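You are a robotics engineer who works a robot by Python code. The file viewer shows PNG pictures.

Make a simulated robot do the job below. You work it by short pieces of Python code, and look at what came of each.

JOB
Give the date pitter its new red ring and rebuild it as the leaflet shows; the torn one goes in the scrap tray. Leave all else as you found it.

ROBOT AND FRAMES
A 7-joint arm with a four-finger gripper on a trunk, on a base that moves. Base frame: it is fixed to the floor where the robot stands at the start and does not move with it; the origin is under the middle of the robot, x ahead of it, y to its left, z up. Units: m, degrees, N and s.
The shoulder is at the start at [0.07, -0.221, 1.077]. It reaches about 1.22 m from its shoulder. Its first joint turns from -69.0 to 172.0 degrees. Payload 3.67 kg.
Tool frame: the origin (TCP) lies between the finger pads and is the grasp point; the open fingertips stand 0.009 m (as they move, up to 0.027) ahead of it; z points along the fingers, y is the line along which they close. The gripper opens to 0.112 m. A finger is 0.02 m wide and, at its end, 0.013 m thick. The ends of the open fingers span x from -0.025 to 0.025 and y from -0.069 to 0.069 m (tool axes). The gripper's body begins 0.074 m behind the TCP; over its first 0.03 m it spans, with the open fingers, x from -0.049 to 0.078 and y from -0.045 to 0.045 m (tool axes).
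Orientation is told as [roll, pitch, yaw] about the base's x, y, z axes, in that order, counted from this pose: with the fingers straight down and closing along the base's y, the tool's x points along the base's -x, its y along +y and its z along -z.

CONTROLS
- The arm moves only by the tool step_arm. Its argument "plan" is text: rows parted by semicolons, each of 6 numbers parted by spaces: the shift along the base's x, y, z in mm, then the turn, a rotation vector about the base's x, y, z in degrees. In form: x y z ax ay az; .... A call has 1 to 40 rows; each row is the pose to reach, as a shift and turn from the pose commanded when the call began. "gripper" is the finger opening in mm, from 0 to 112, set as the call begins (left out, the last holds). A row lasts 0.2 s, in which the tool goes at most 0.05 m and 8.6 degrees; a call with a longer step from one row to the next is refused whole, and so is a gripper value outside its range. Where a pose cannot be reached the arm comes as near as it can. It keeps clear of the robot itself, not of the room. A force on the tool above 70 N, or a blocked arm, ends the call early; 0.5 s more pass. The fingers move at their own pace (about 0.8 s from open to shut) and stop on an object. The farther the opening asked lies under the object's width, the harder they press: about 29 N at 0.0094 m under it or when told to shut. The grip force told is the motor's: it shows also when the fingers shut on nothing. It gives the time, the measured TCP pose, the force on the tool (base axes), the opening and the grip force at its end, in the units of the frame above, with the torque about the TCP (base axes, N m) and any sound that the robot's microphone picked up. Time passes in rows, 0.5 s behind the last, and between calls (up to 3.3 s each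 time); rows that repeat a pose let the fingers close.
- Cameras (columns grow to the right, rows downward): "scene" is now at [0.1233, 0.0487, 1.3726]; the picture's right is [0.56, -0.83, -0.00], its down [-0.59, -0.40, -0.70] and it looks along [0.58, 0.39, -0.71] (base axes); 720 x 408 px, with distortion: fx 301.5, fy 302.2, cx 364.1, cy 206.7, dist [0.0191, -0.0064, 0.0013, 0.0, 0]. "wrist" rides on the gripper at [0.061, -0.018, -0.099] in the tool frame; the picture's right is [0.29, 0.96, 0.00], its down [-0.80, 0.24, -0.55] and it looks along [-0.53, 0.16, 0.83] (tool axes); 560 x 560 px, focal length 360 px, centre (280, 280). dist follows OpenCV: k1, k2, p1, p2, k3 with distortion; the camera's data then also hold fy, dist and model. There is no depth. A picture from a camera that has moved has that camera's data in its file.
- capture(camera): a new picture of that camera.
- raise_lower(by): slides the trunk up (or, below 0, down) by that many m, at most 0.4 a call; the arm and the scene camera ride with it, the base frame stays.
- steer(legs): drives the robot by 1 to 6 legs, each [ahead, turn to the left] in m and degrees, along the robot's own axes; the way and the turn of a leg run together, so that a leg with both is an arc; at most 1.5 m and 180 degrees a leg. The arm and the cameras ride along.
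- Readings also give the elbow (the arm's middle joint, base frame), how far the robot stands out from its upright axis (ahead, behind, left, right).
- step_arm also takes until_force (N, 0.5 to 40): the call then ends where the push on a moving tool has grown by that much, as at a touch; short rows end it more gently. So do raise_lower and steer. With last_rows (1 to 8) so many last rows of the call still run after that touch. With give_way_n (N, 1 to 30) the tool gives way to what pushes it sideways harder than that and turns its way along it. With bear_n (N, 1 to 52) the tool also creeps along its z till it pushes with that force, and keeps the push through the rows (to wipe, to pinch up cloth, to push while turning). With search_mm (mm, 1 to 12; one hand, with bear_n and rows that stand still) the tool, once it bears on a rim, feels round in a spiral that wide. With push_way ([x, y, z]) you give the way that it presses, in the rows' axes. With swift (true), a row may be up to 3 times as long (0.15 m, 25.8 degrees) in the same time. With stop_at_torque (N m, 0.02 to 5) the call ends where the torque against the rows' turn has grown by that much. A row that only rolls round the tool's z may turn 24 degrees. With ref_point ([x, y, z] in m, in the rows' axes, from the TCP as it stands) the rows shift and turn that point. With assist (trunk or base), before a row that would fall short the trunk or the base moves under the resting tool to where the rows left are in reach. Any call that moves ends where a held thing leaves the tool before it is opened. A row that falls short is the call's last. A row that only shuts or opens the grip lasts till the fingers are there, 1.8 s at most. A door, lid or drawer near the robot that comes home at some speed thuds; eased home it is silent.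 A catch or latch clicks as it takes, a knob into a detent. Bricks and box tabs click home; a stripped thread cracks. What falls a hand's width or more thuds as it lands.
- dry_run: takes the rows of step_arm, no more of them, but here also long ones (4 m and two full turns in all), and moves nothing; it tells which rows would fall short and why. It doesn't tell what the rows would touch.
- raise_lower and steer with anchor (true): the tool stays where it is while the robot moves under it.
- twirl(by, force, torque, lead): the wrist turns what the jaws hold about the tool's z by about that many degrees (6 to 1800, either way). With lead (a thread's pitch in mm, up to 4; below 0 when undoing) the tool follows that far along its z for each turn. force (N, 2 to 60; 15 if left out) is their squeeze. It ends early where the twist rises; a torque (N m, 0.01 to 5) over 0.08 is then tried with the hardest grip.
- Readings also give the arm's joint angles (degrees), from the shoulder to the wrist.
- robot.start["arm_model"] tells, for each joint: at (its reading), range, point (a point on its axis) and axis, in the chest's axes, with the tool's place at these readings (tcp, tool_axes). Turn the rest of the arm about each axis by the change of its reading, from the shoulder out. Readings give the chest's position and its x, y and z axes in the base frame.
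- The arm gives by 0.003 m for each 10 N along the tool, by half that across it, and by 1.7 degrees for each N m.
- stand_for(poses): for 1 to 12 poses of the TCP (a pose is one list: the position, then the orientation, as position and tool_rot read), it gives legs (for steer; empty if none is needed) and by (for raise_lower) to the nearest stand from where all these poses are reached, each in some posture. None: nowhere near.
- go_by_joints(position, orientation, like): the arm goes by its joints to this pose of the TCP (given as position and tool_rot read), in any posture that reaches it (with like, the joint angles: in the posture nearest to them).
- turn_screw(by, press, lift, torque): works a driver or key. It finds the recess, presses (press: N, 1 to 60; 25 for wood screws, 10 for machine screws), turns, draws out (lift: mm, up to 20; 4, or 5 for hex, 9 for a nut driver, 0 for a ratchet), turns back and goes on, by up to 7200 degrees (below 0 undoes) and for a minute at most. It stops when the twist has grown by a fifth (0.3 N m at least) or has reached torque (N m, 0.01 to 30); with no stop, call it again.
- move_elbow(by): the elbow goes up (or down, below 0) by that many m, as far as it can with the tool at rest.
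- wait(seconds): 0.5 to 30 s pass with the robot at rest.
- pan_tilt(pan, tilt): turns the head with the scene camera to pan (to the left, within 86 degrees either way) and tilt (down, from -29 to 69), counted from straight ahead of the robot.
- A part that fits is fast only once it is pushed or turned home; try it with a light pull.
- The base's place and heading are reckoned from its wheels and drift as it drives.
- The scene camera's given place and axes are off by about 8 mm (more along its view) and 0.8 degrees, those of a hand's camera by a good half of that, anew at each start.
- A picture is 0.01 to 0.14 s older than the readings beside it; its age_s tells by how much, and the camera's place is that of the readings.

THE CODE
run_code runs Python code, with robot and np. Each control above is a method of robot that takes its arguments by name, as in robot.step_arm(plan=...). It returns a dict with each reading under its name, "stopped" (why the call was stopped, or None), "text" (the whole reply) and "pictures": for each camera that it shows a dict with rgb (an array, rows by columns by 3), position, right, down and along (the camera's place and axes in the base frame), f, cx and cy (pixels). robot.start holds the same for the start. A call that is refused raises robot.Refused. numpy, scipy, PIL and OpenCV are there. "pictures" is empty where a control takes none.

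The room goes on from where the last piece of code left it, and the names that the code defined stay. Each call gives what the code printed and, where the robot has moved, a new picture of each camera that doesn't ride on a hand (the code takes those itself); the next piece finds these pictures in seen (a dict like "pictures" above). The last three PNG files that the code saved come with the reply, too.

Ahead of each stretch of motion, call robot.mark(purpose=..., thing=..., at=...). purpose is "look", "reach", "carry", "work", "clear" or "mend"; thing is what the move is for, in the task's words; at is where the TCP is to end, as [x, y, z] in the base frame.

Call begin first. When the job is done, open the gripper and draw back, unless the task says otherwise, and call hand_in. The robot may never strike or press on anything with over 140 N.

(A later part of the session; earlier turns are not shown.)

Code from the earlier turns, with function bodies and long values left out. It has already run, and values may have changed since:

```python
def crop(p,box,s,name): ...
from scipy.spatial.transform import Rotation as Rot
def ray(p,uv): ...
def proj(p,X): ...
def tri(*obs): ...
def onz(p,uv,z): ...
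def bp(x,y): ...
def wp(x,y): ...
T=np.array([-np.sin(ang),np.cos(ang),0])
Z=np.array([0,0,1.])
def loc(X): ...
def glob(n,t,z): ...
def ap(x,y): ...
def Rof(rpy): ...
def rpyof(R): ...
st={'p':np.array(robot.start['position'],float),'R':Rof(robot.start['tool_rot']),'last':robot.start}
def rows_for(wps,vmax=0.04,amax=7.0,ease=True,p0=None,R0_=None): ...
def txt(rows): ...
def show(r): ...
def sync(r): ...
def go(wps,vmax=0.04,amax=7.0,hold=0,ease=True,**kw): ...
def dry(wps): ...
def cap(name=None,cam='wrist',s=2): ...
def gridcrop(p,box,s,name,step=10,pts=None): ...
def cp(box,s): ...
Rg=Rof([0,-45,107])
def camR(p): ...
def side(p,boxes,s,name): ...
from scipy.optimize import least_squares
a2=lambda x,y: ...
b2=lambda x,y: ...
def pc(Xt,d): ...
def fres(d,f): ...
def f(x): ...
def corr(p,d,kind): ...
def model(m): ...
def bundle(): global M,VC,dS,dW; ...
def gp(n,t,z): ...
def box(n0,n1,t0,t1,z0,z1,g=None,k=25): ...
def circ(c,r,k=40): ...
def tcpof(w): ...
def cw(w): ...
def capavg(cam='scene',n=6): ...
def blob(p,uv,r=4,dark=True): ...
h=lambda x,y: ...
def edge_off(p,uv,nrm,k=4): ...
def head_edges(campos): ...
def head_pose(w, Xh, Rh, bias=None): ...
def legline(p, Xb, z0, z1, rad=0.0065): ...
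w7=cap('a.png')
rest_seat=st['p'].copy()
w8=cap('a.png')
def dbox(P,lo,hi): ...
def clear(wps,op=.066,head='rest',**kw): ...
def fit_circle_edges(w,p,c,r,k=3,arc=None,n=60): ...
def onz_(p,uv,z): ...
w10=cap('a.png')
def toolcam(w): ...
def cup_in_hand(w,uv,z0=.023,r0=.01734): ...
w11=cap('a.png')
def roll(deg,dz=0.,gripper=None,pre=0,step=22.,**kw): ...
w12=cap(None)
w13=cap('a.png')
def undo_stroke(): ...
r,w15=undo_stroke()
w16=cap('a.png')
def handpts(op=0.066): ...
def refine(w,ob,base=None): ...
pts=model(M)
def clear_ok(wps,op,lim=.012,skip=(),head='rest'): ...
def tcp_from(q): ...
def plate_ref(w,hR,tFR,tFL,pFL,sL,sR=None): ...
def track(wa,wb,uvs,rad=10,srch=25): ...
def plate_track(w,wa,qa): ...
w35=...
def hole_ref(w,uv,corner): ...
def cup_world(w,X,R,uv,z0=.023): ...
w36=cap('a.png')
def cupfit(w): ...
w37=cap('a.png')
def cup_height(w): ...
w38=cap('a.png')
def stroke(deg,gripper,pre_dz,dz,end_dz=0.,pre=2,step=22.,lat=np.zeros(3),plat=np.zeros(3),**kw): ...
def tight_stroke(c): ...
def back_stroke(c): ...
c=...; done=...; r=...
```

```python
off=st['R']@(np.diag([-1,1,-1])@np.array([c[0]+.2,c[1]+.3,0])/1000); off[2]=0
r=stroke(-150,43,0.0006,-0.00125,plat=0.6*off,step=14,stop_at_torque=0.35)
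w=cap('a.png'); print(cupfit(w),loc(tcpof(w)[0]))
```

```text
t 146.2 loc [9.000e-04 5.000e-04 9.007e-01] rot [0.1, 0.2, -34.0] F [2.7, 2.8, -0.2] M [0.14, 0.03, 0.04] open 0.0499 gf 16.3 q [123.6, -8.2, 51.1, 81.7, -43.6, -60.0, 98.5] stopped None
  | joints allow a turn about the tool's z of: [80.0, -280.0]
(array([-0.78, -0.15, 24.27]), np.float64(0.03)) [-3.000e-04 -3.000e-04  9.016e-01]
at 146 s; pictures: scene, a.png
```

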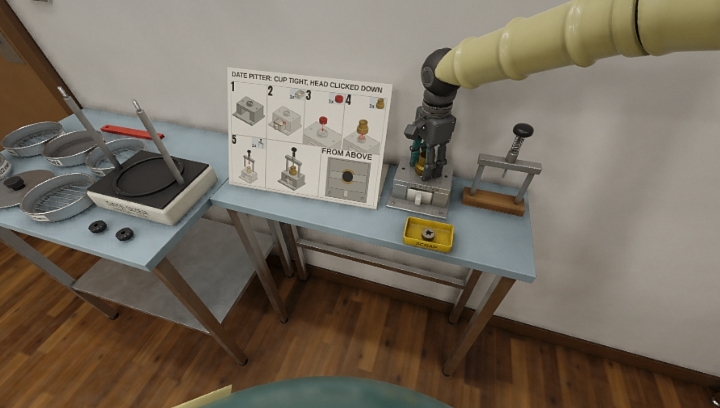

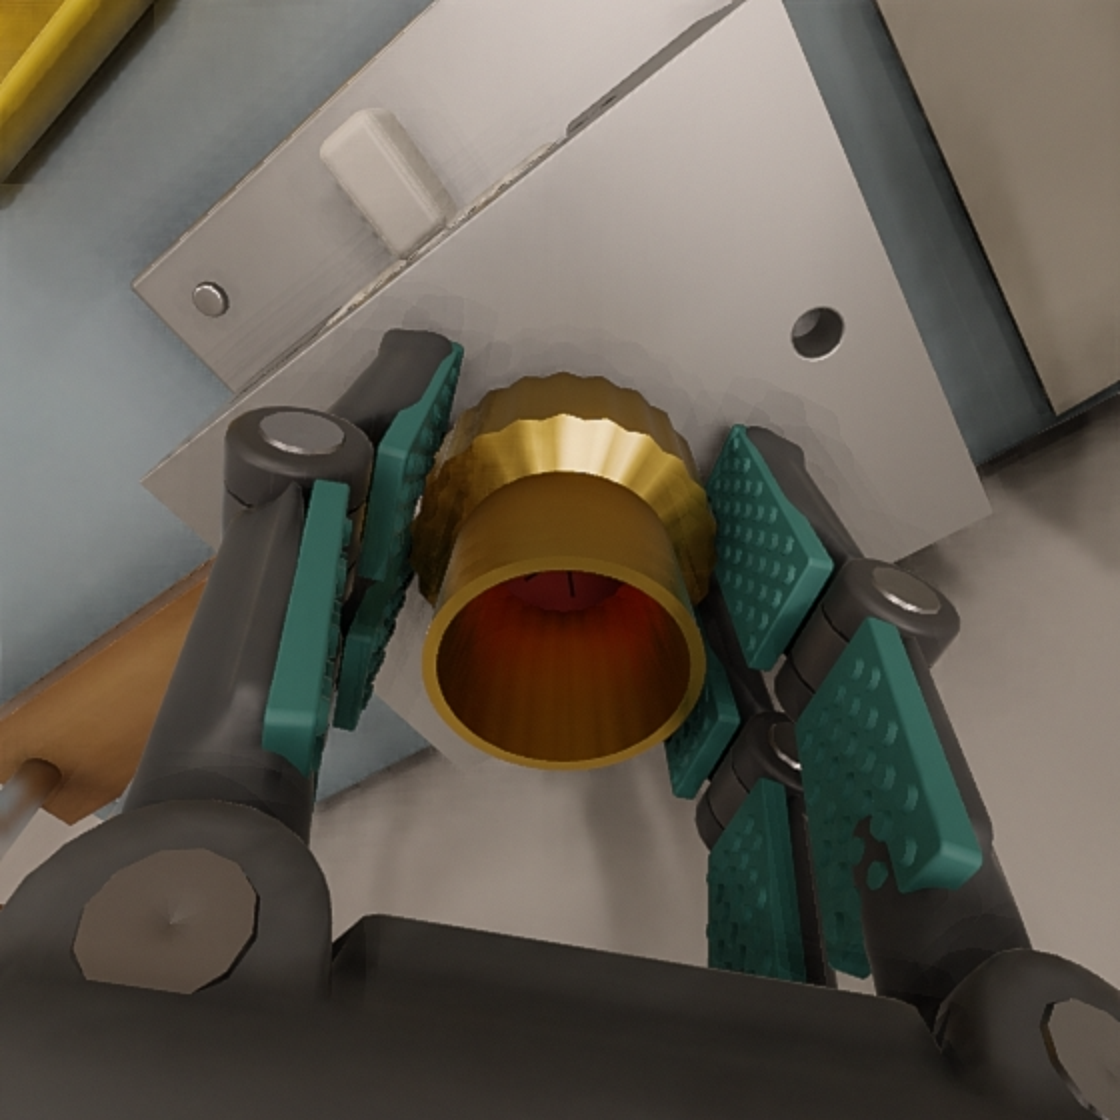

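```python
done+=150
c=back_stroke(np.array([0,0,24.3]))
off=st['R']@(np.diag([-1,1,-1])@np.array([c[0]+.2,c[1]+.3,0])/1000); off[2]=0
r=stroke(-148,38,0.0008,-0.00125,plat=0.6*off,step=6,stop_at_torque=0.5)
w=cap('a.png'); print(cupfit(w),loc(tcpof(w)[0]))
```

```text
t 148.7 loc [-5.000e-04 -2.700e-03  9.011e-01] rot [-0.1, 0.1, 116.2] F [-0.3, -0.4, 0.5] M [0.0, 0.01, 0.02] open 0.0616 gf 0.0 q [109.4, 0.0, 70.7, 82.0, -67.6, -74.7, -40.5] stopped None
  | joints allow a turn about the tool's z of: [230.0, -130.0]
refine [-1.3 -0.7 -1.9] [-0.01 -0.   -0.08] [ 0.8 -0.7 -1.8  1.7]
  tcp [-1.000e-03 -7.000e-04  8.997e-01] in hand [ 0.83 -1.04 24.41] 0.03 cup [-2.000e-04  3.000e-04  9.241e-01]
t 151.5 loc [ 9.000e-04 -1.600e-03  9.013e-01] rot [-0.2, 0.1, 85.7] F [0.3, 0.4, 0.6] M [0.0, 0.05, 0.01] open 0.0504 gf 29.6 q [111.8, -1.3, 67.2, 81.8, -64.1, -72.0, -11.1] stopped stopped in row 9: the torque grew by the amount asked; the commanded pose is now the measured one
  | joints allow a turn about the tool's z of: [200.0, -160.0]
  | stopped in row 9: the torque grew by the amount asked; the commanded pose is now the measured one
(array([-0.6 , -0.44, 24.59]), np.float64(0.04)) [-1.000e-04  1.300e-03  9.014e-01]
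at 151 s; pictures: scene, a.png
```

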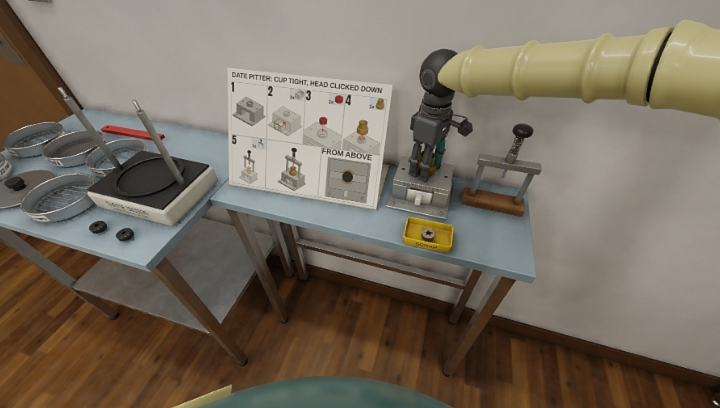

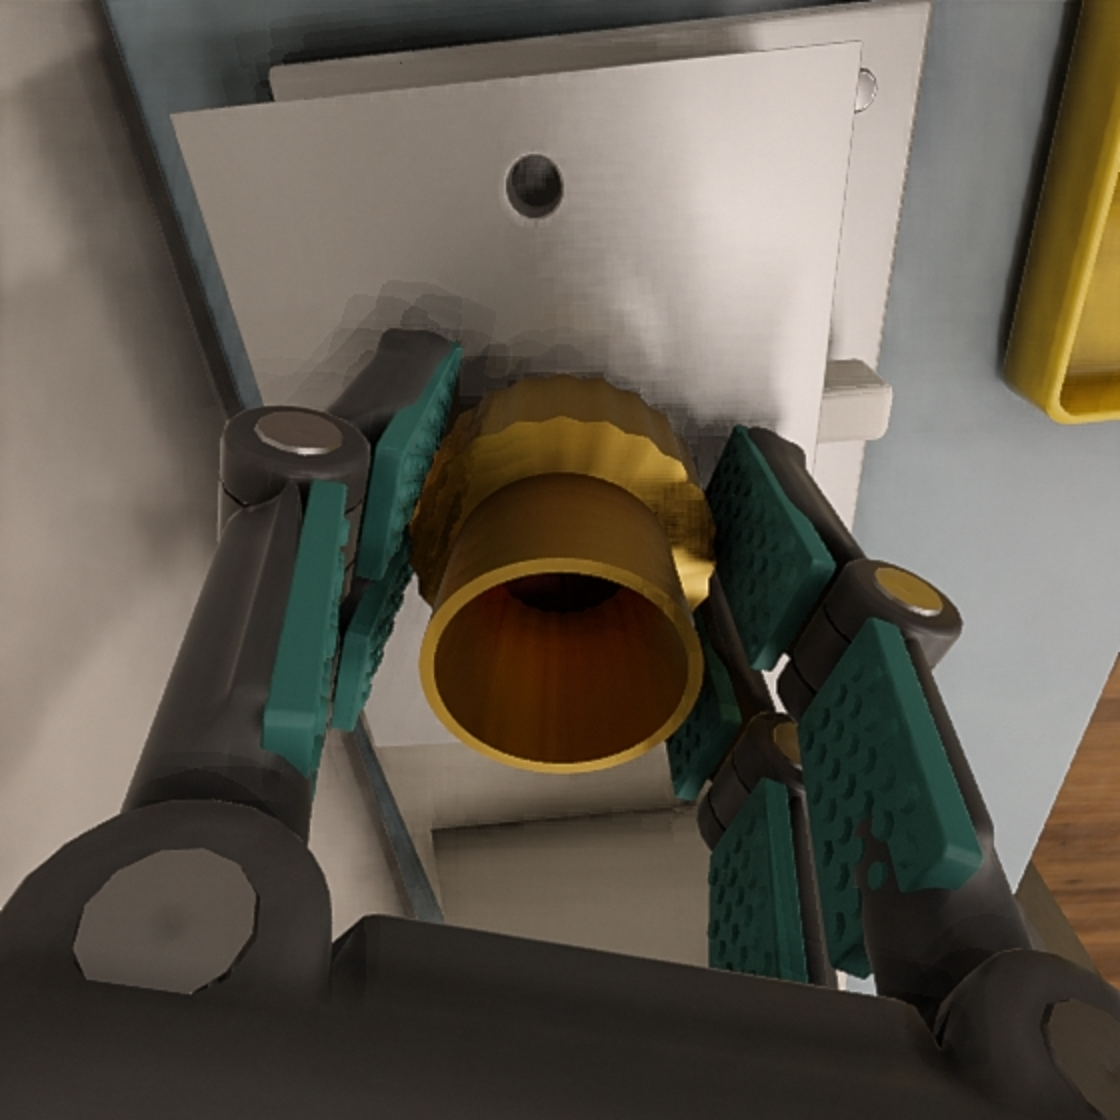

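```python
wa=w
rows=[np.r_[0,0,0,0,0,-d] for d in np.arange(1,13)*1.0]
r=robot.step_arm(plan=txt(rows),stop_at_torque=0.8); sync(r); show(r)
w=cap('a.png'); print(cupfit(w),loc(tcpof(w)[0]),rpyof(tcpof(w)[1]))
side(wa,[(215,180,350,250)],8,'b.png'); side(w,[(215,180,350,250)],8,'c.png')
```

```text
t 155.7 loc [ 9.000e-04 -1.500e-03  9.014e-01] rot [-0.3, 0.0, 74.0] F [2.7, 2.3, 0.7] M [0.02, 0.02, 0.28] open 0.05 gf 28.8 q [112.8, -1.7, 65.9, 81.8, -62.7, -70.9, -0.1] stopped None
  | joints allow a turn about the tool's z of: [190.0, -170.0]
(array([-0.6 , -0.41, 24.31]), np.float64(0.04)) [ 5.000e-04 -7.000e-04  9.019e-01] [-3.84353428e-01  4.91460491e-02  7.39896112e+01]
at 156 s; pictures: scene, b.png, t.png, c.png
```

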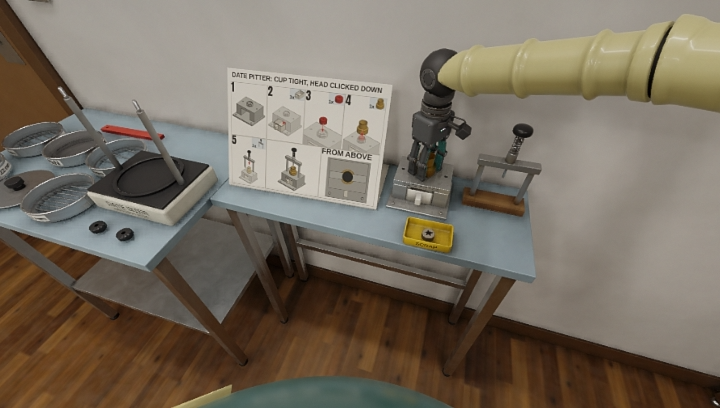

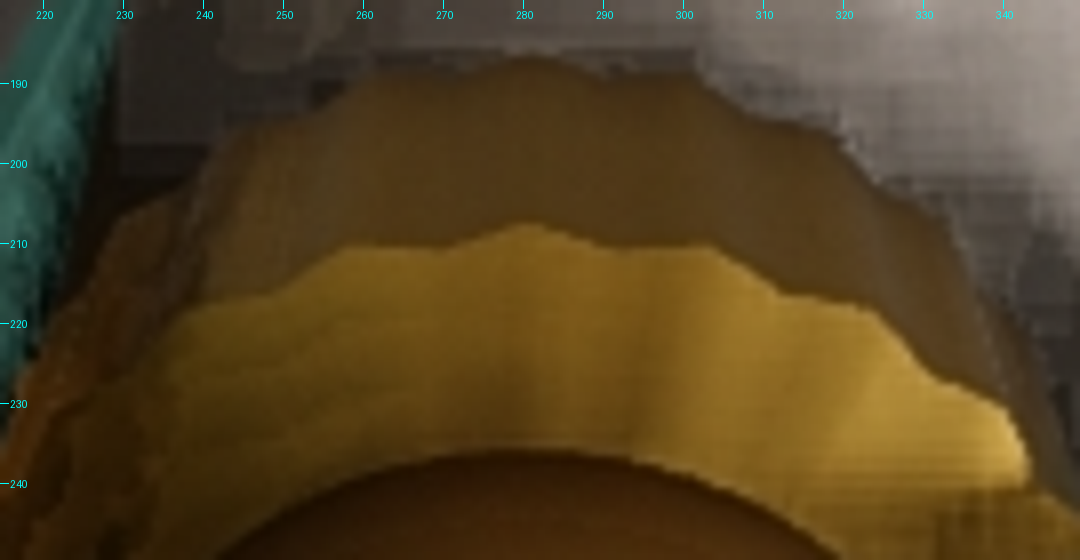

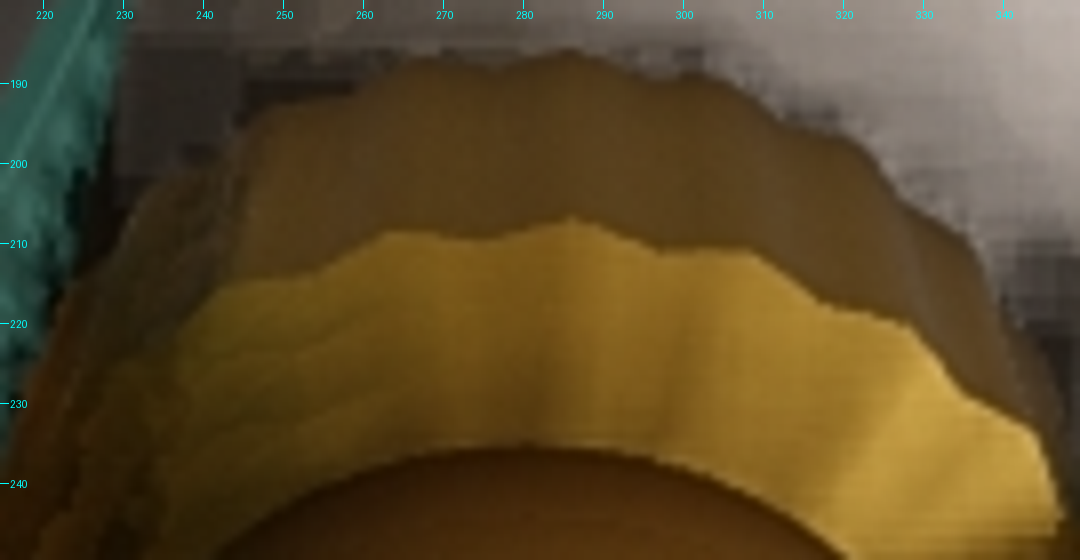

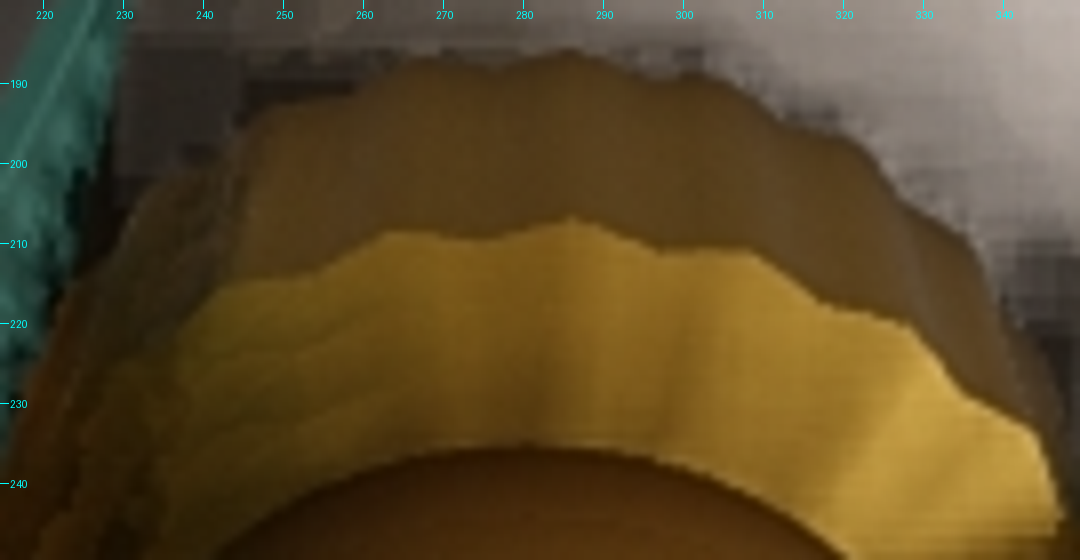

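```python
def knurl_phase(w,dz=-0.0295,arc=(130,230)):
    c,e=cupfit(w); p=toolcam(w); c=c/1000+np.array([0,0,dz])
    an=np.radians(np.linspace(arc[0],arc[1],200)); d=np.c_[np.cos(an),np.sin(an),0*an]; r0=.0255
    uv=proj(p,c+r0*d); nr=proj(p,c+(r0+.001)*d)-uv; nr/=np.linalg.norm(nr,axis=1)[:,None]
    off,sc=edge_off(w,uv,nr,4)
    best=None
    for nT in (18,20,22,24):
        A_=np.c_[np.cos(nT*an),np.sin(nT*an),an*0+1,an,an**2]; x,res,_,_=np.linalg.lstsq(A_,off,rcond=None)
        if best is None or res[0]<best[0]: best=(res[0],nT,np.degrees(np.arctan2(x[1],x[0]))/nT,np.hypot(x[0],x[1]))
    yaw=rpyof(tcpof(w)[1])[2]; per=360/best[1]
    return dict(n=best[1],amp=round(best[3],2),res=round(best[0],1),hand=round(best[2]%per,1),world=round((best[2]+yaw)%per,1),yaw=round(yaw,1))
wb=w
for nm,ww in [('orig',w10),('after twirl',w11),('w12',w12),('w13',w13),('first stop',wa),('now',wb)]: print(nm,knurl_phase(ww))
gridcrop(wb,(0,0,560,560),2,'a.png',step=50,pts=proj(cw(wb),np.array([pts[k] for k in('topFR','topFL','topBR','topBL','baseR','plateFR','screwR')])))
```

```text
orig {'n': 24, 'amp': np.float64(0.99), 'res': np.float64(56.1), 'hand': np.float64(6.6), 'world': np.float64(1.7), 'yaw': np.float64(25.1)}
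after twirl {'n': 24, 'amp': np.float64(0.96), 'res': np.float64(55.0), 'hand': np.float64(7.7), 'world': np.float64(1.9), 'yaw': np.float64(114.2)}
w12 {'n': 24, 'amp': np.float64(1.17), 'res': np.float64(64.8), 'hand': np.float64(5.6), 'world': np.float64(1.5), 'yaw': np.float64(-34.1)}
w13 {'n': 24, 'amp': np.float64(1.05), 'res': np.float64(46.2), 'hand': np.float64(5.2), 'world': np.float64(1.4), 'yaw': np.float64(116.3)}
first stop {'n': 24, 'amp': np.float64(1.1), 'res': np.float64(25.0), 'hand': np.float64(0.8), 'world': np.float64(11.5), 'yaw': np.float64(85.7)}
now {'n': 24, 'amp': np.float64(1.23), 'res': np.float64(41.1), 'hand': np.float64(12.4), 'world': np.float64(11.3), 'yaw': np.float64(74.0)}
at 156 s; pictures: a.png
```

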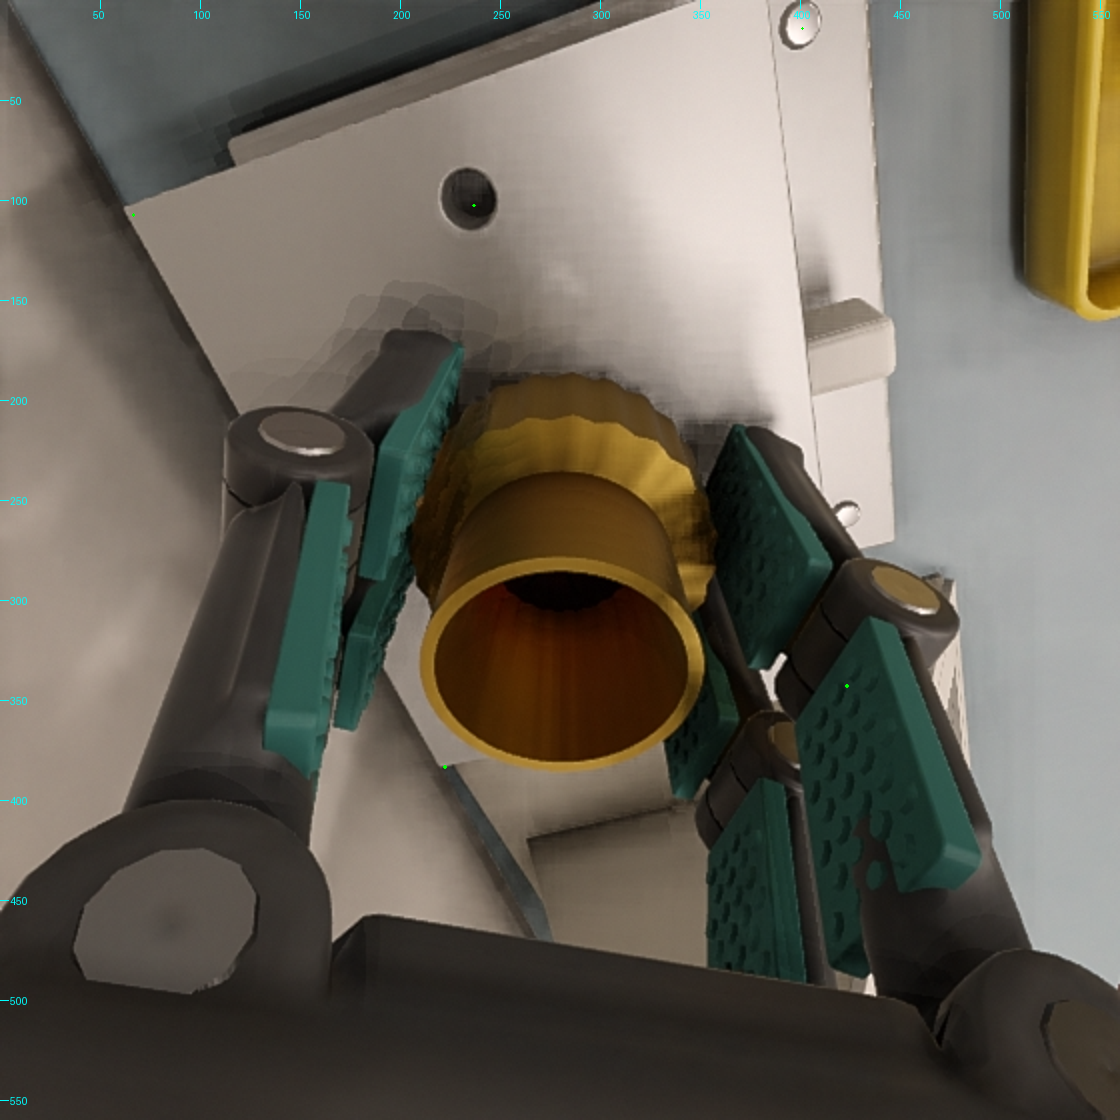

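```python
def edge_pts(w,p,a,b,k=4,n=40,thr=6):
    P=np.array([a+(b-a)*u for u in np.linspace(0,1,n)]); uv=proj(p,P); tg=proj(p,P+(b-a)*.01)-uv; tg/=np.linalg.norm(tg,axis=1)[:,None]; nr=np.c_[-tg[:,1],tg[:,0]]
    ok=(uv>5).all(1)&(uv<554).all(1); uv,nr=uv[ok],nr[ok]
    if len(uv)==0: return np.zeros((0,2))
    off,sc=edge_off(w,uv,nr,k); q=uv+nr*off[:,None]
    return q[(sc>thr)&(np.abs(off)<k-.7)]
def rim_pts(w,p,c,r,k=1.5,n=60):
    an=np.linspace(0,2*np.pi,n,endpoint=False); d=np.c_[np.cos(an),np.sin(an),0*an]; uv=proj(p,c+r*d); nr=proj(p,c+(r+.0003)*d)-uv; nr/=np.linalg.norm(nr,axis=1)[:,None]
    off,sc=edge_off(w,uv,nr,k); return uv+nr*off[:,None]
def onzs(p,uvs,z):
    uvs=np.array(uvs); d=np.c_[(uvs[:,0]-p['cx'])/p['f'],(uvs[:,1]-p['cy'])/p['f'],np.ones(len(uvs))]@camR(p).T
    return p['position']+d*((z-p['position'][2])/d[:,2])[:,None]
def precise(w,name=None,hole='baseR'):
    p=cw(w); ch,e=cupfit(w); tc=toolcam(w); rim=rim_pts(w,tc,ch/1000,.01734)
    c,rr,e=fit_circle_edges(w,p,pts[hole],.0045,4); c,rr,e=fit_circle_edges(w,p,c,rr,2); hp=rim_pts(w,p,c,rr,1.2,30)
    zt=M['zt']; lines={}
    def res(x):
        q=corr(p,x[:6],'s'); r=[]
        X=onzs(q,rim,x[6]); r+=list((np.linalg.norm(X[:,:2]-gp(0,0,0)[:2],axis=1)-.01734)/.00012)
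        X=onzs(q,hp,zt); r+=list((np.linalg.norm(X[:,:2]-pts[hole][:2],axis=1)-x[7])/.00015)
        for (a,b),uv in lines.items():
            if len(uv)<3: continue
            X=onzs(q,uv,zt); d=(pts[b]-pts[a]);d/=np.linalg.norm(d); r+=list(np.cross(d,X-pts[a])[:,2]/.0002)
        return np.r_[r,x[:3]/.001,x[3:6]/np.radians(.06)]
    x=np.r_[np.zeros(6),tcpof(w)[0][2]+ch[2]/1000,.0045]
    x=least_squares(res,x,x_scale=.001,loss='cauchy').x
    for k in (4,2):
        q=corr(p,x[:6],'s')
        for a,b in [('topFR','topFL'),('topFR','topBR'),('topBR','topBL'),('topFL','topBL')]:
            uv=edge_pts(w,q,pts[a],pts[b],k); 
            if len(uv):
                # drop points on the hand or the cup
                keep=np.array([not(100<u<500 and v>160 and (v>200 or 180<u<400)) for u,v in uv]); uv=uv[keep]
            lines[(a,b)]=uv
        s=least_squares(res,x,x_scale=.001,loss='cauchy'); x=s.x
    if name: gridcrop(w,(0,0,560,560),2,name,step=50,pts=np.vstack([rim,hp]+list(lines.values())))
    return round(x[6]*1000,2),[len(v) for v in lines.values()],round(float(np.median(np.abs(s.fun))),2)
for nm,ww,a in [('orig',w10,0),('twirl',w11,90),('w13',w13,240),('w15',w15,390),('w38 done150',w38,930),('first stop',wa,0),('now',wb,0)]:
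    z=precise(ww,{'w13':'a.png','first stop':'b.png'}.get(nm)); print(nm,z,round(z[0]-a/120,2))
for nm,ww,a in [('w12',w12,90),('w37 done150',w37,930)]:
    z=precise(ww,None,'baseL'); print(nm,z,round(z[0]-a/120,2))
```

```text
orig (np.float64(925.22), [38, 23, 0, 1], 0.18) 925.22
twirl (np.float64(925.81), [8, 32, 17, 0], 0.26) 925.06
w13 (np.float64(927.09), [8, 32, 19, 0], 0.28) 925.09
w15 (np.float64(928.35), [8, 32, 19, 0], 0.27) 925.1
w38 done150 (np.float64(932.87), [9, 31, 20, 0], 0.24) 925.12
first stop (np.float64(925.5), [16, 40, 13, 0], 0.3) 925.5
now (np.float64(925.43), [17, 34, 10, 0], 0.31) 925.43
w12 (np.float64(926.52), [27, 1, 0, 27], 0.24) 925.77
w37 done150 (np.float64(933.19), [28, 4, 0, 29], 0.29) 925.44
at 156 s; pictures: a.png, b.png
```

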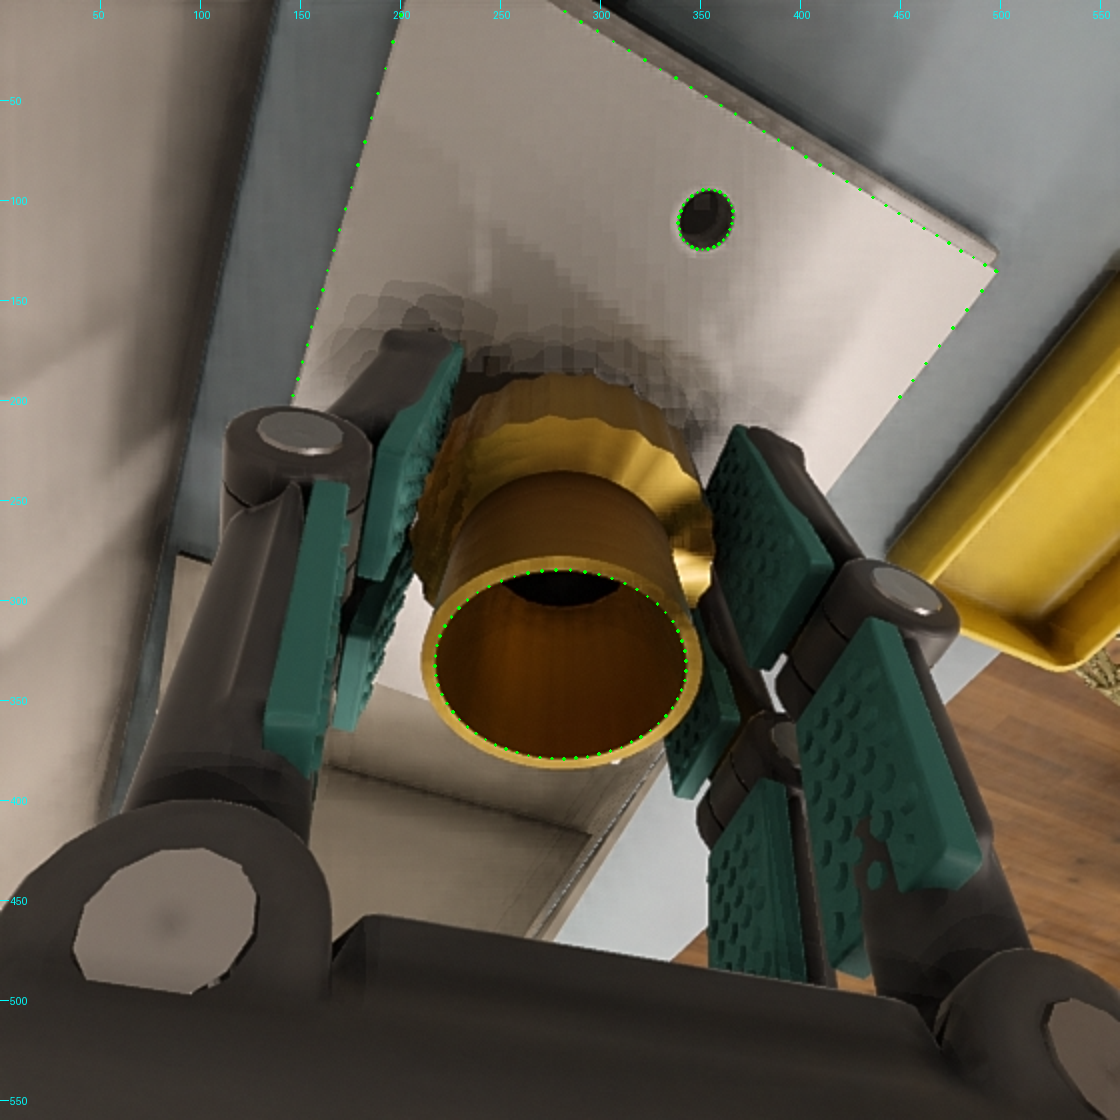

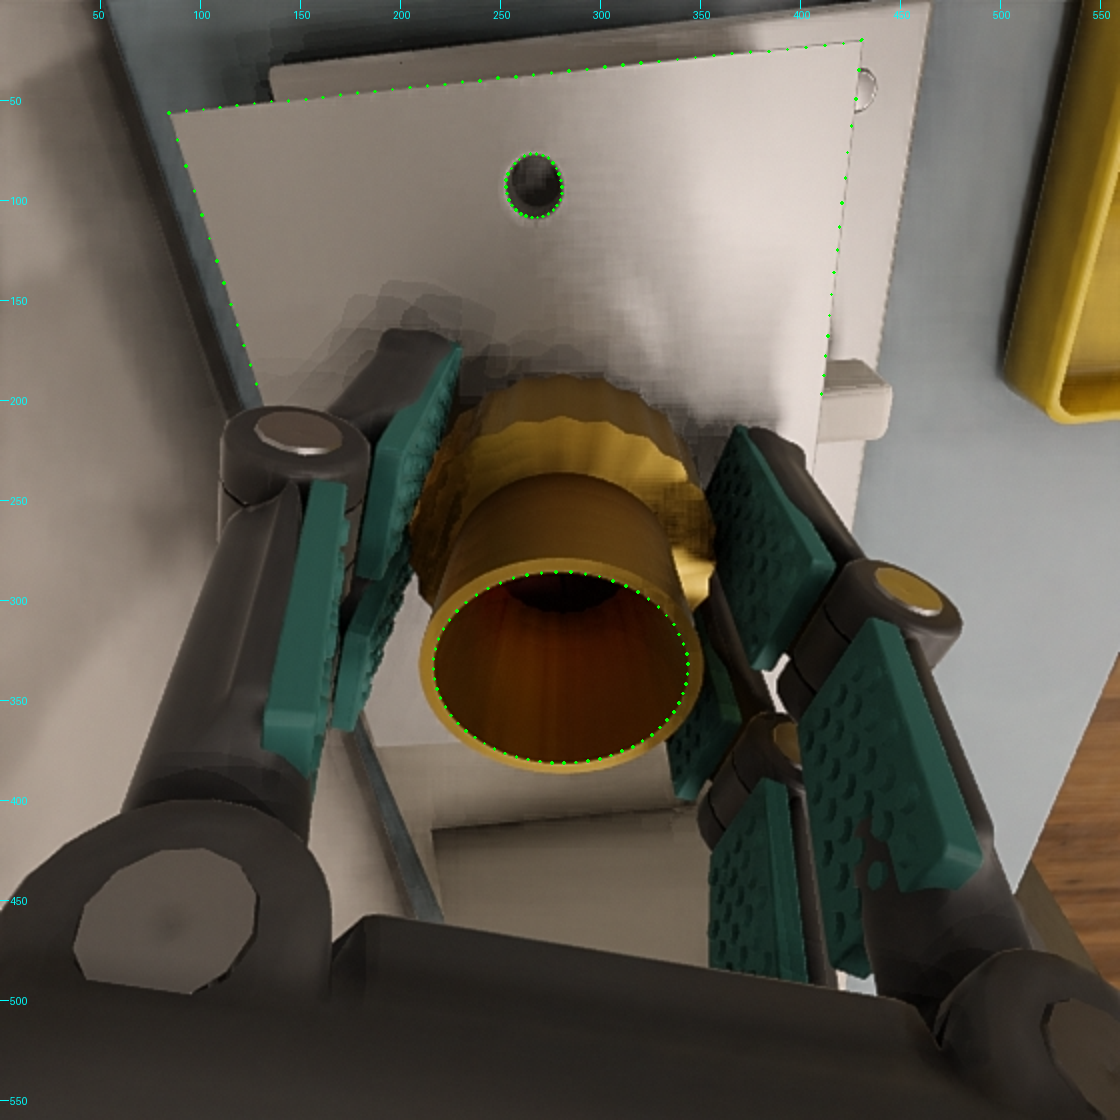

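```python
for nm,ww in [('w15',w15),('free',w16),('hover',w35),('touch',w36),('w37',w37),('w38',w38),('first stop',wa),('now',wb)]: print(nm,knurl_phase(ww))
```

```text
w15 {'n': 24, 'amp': np.float64(1.01), 'res': np.float64(46.3), 'hand': np.float64(5.1), 'world': np.float64(1.0), 'yaw': np.float64(115.9)}
free {'n': 24, 'amp': np.float64(1.26), 'res': np.float64(26.7), 'hand': np.float64(4.1), 'world': np.float64(0.2), 'yaw': np.float64(116.1)}
hover {'n': 24, 'amp': np.float64(1.09), 'res': np.float64(106.8), 'hand': np.float64(3.5), 'world': np.float64(14.2), 'yaw': np.float64(115.7)}
touch {'n': 24, 'amp': np.float64(1.02), 'res': np.float64(85.3), 'hand': np.float64(2.2), 'world': np.float64(12.8), 'yaw': np.float64(115.6)}
w37 {'n': 24, 'amp': np.float64(1.06), 'res': np.float64(14.3), 'hand': np.float64(1.7), 'world': np.float64(12.3), 'yaw': np.float64(-34.5)}
w38 {'n': 24, 'amp': np.float64(0.96), 'res': np.float64(65.6), 'hand': np.float64(1.5), 'world': np.float64(12.7), 'yaw': np.float64(116.2)}
first stop {'n': 24, 'amp': np.float64(1.1), 'res': np.float64(25.0), 'hand': np.float64(0.8), 'world': np.float64(11.5), 'yaw': np.float64(85.7)}
now {'n': 24, 'amp': np.float64(1.23), 'res': np.float64(41.1), 'hand': np.float64(12.4), 'world': np.float64(11.3), 'yaw': np.float64(74.0)}
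at 156 s; pictures: none, as the robot has not moved
```

```python
p0=st['p'].copy()
robot.mark(purpose='clear',thing="the date pitter's cup",at=list(p0+0.06*Z))
rows=[np.zeros(6)]*2+[np.r_[0,0,d,0,0,0] for d in (10,36,62)]
r=robot.step_arm(plan=txt(rows),gripper=64); st['p']=p0+0.062*Z; st['last']=r; show(r)
w40=cap('c.png')
pre=rest_seat+0.003*Z-0.075*Rg[:,2]
path=[(glob(-0.05,-0.03,0.99),Rof([0,-5,74])),(glob(-0.105,-0.12,1.01),Rof([0,-17,76])),(glob(-0.098,-0.235,1.025),Rof([0,-32,86])),(glob(-0.025,-0.275,1.02),Rof([0,-43,102])),(pre-0.015*Rg[:,2],Rg)]
print(loc(pre)); ok=clear_ok(path,.06,lim=.015); dry(path)
```

```text
t 157.4 loc [3.000e-04 0.000e+00 9.648e-01] rot [-0.3, 0.0, 73.4] F [-0.2, 0.8, -0.1] M [0.0, 0.05, 0.05] open 0.0647 gf 0.1 q [116.2, -1.0, 68.5, 80.6, -59.9, -75.0, -0.8] stopped None
  | joints allow a turn about the tool's z of: [180.0, -170.0]
[ 0.0086 -0.2462  0.9941]
{'wall': 42, 'knob': 19, 'stem': 32, 'bar': 32, 'leaf': 39, 'base': 71, 'table': 141, 'tray': 129}
every row is in reach
at 157 s; pictures: scene, c.png
```

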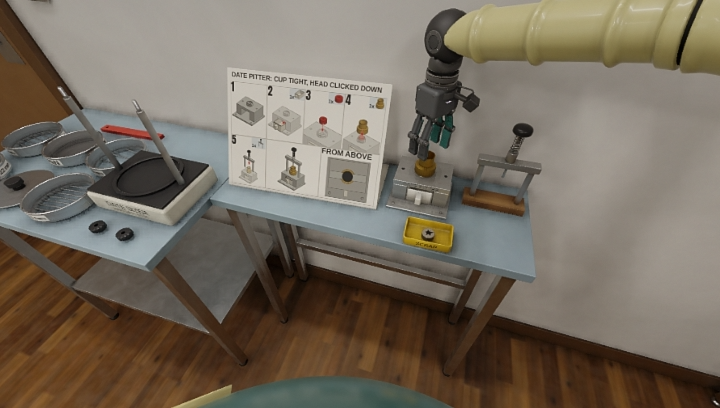

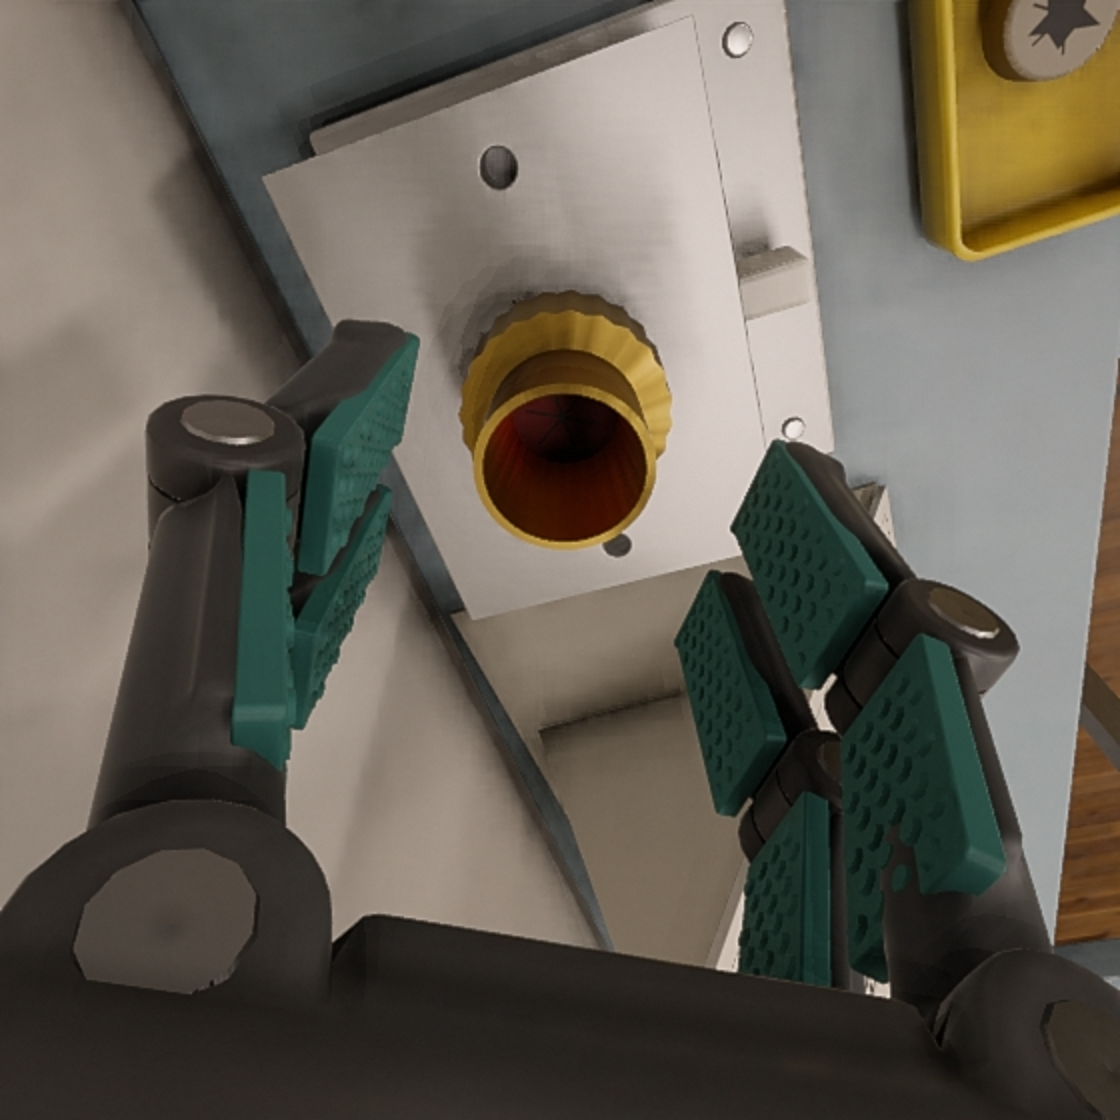

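```python
X40,R40=tcpof(w40); st['p']=(st['p']+X40+np.array(r['position']))/3; st['R']=Rof((rpyof(R40)+np.array(r['tool_rot']))/2)
robot.mark(purpose='reach',thing="the date pitter's head",at=list(rest_seat+0.003*Z))
r=go(path,gripper=56)
w41=cap('c.png'); print(loc(st['p']),loc(tcpof(w41)[0]),rpyof(tcpof(w41)[1]))
gh=lambda n,t,z: glob(M['hn']+n,M['ht']+t,z+M['zh']-M['zt'])
bx=np.r_[box(-.011,.011,-.067,.067,.976,.992,gh),circ(gh(0,0,M['zk']),.019)]
gridcrop(w41,(180,60,380,420),3,'a.png',pts=proj(cw(w41),bx))
gridcrop(w8,(180,60,380,420),3,'b.png',pts=proj(cw(w8),bx))
```

```text
t 161.0 loc [ 0.006  -0.2569  1.0032] rot [-0.3, -44.8, 107.3] F [0.1, 0.5, -0.3] M [0.01, -0.04, 0.0] open 0.0565 gf 0.1 q [98.3, 34.6, 86.7, 86.3, -44.5, -67.8, -62.8] stopped None
  | joints allow a turn about the tool's z of: [300.0, -120.0]
[ 0.0086 -0.2568  1.0047] [ 0.007  -0.255   1.0023] [ -0.42015164 -44.81109327 107.46013345]
at 161 s; pictures: scene, c.png, a.png, b.png
```

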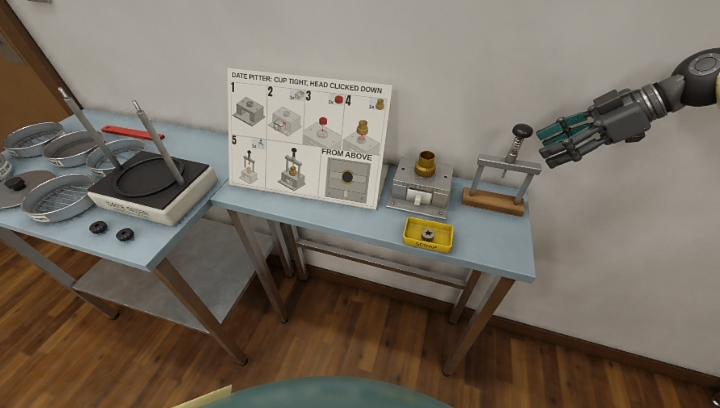

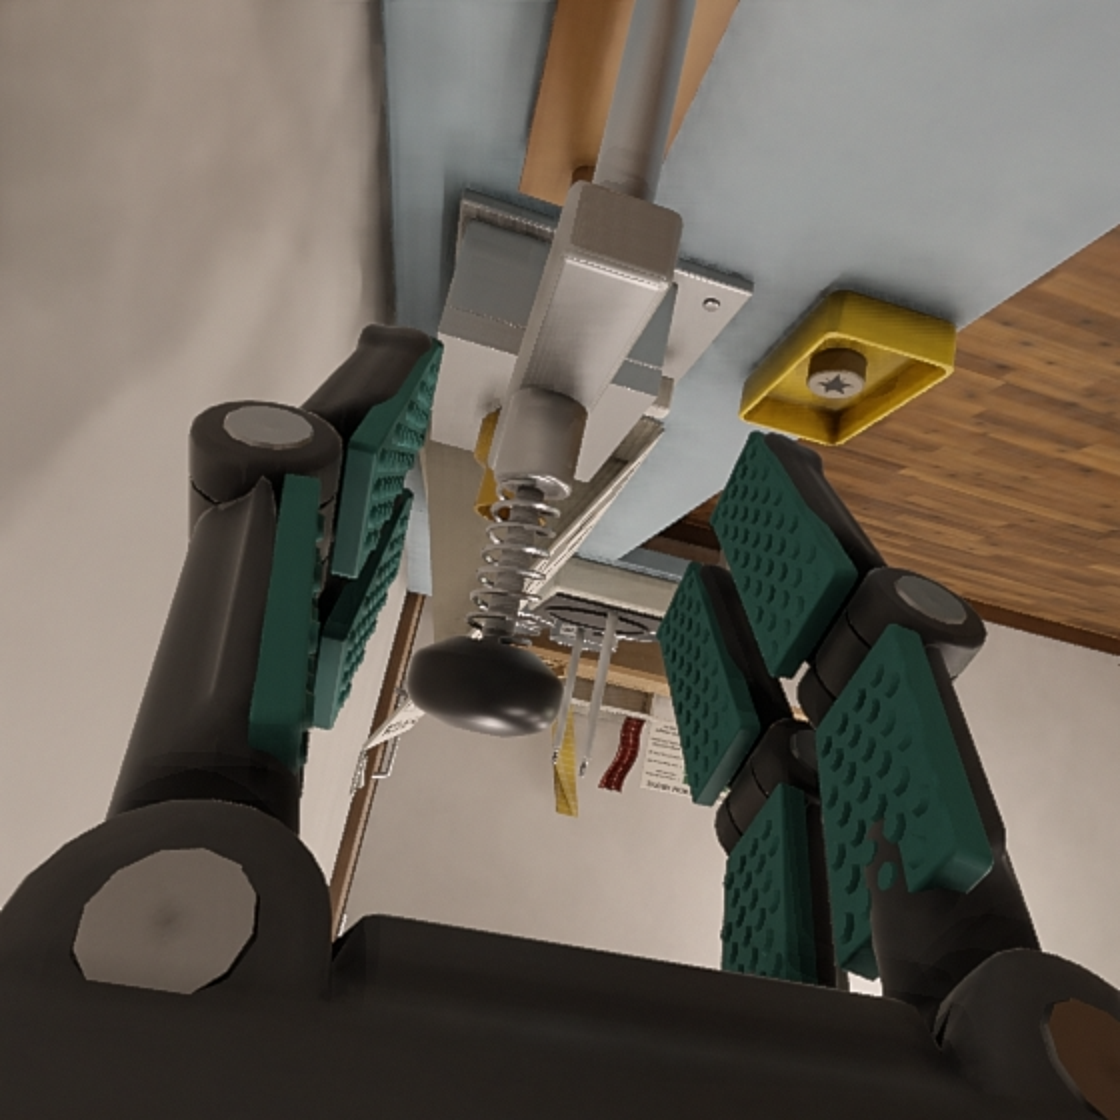

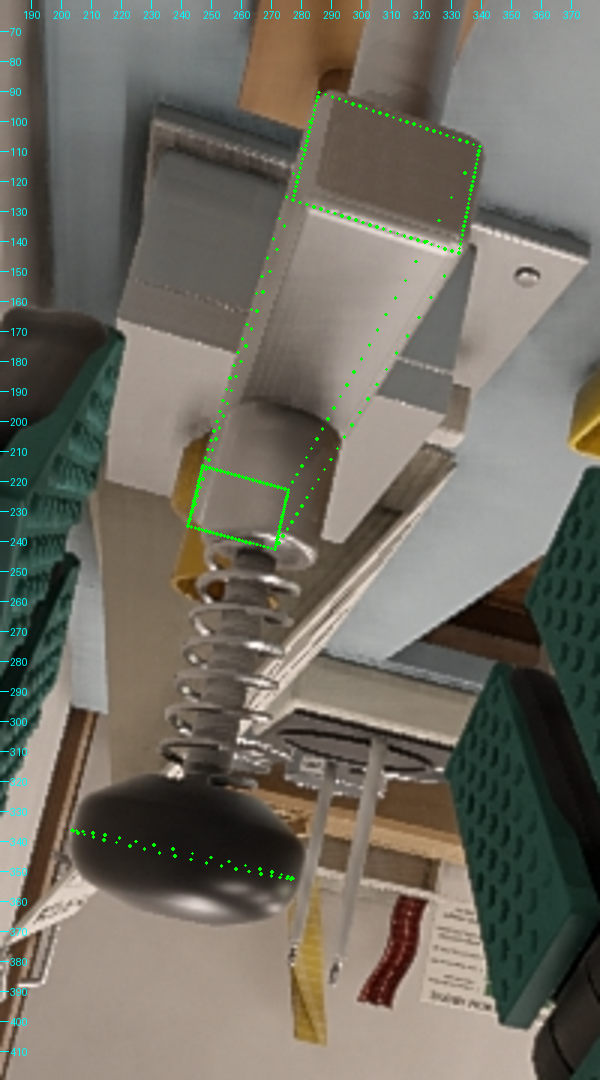

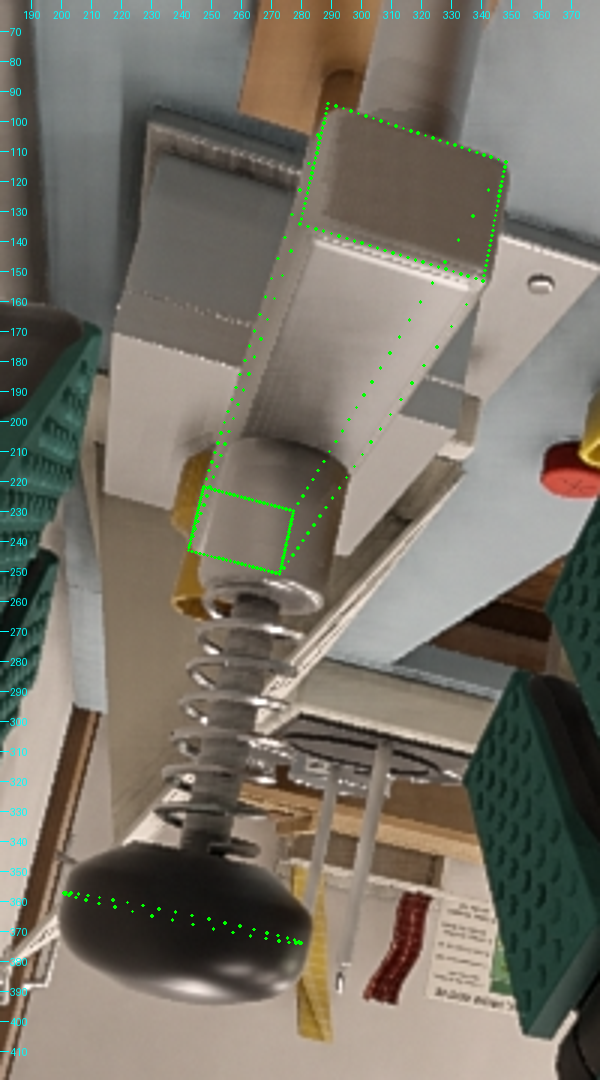

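```python
X,R=tcpof(w41); st['p']=(X+np.array(r['position']))/2; st['R']=Rof([-0.3,-44.9,107.3])
tgt=glob(0.0088,-0.1925,0.9408)
r=go([(tgt,Rg)],vmax=0.025,gripper=42)
w42=cap(None); print(loc(tcpof(w42)[0]),rpyof(tcpof(w42)[1]))
gridcrop(w42,(220,120,450,400),4,'a.png',pts=proj(cw(w42),bx))
gridcrop(w7,(220,120,450,400),4,'b.png')
```

```text
t 162.4 loc [ 0.0119 -0.1919  0.9411] rot [-0.2, -44.8, 107.2] F [-0.4, -0.2, -0.5] M [0.05, -0.01, -0.01] open 0.0421 gf 0.0 q [94.6, 30.5, 85.4, 87.9, -48.1, -61.2, -60.8] stopped None
  | joints allow a turn about the tool's z of: [300.0, -120.0]
[ 0.011  -0.1904  0.9415] [ -0.25948447 -44.82570952 107.23326463]
at 162 s; pictures: scene, a.png, b.png
```

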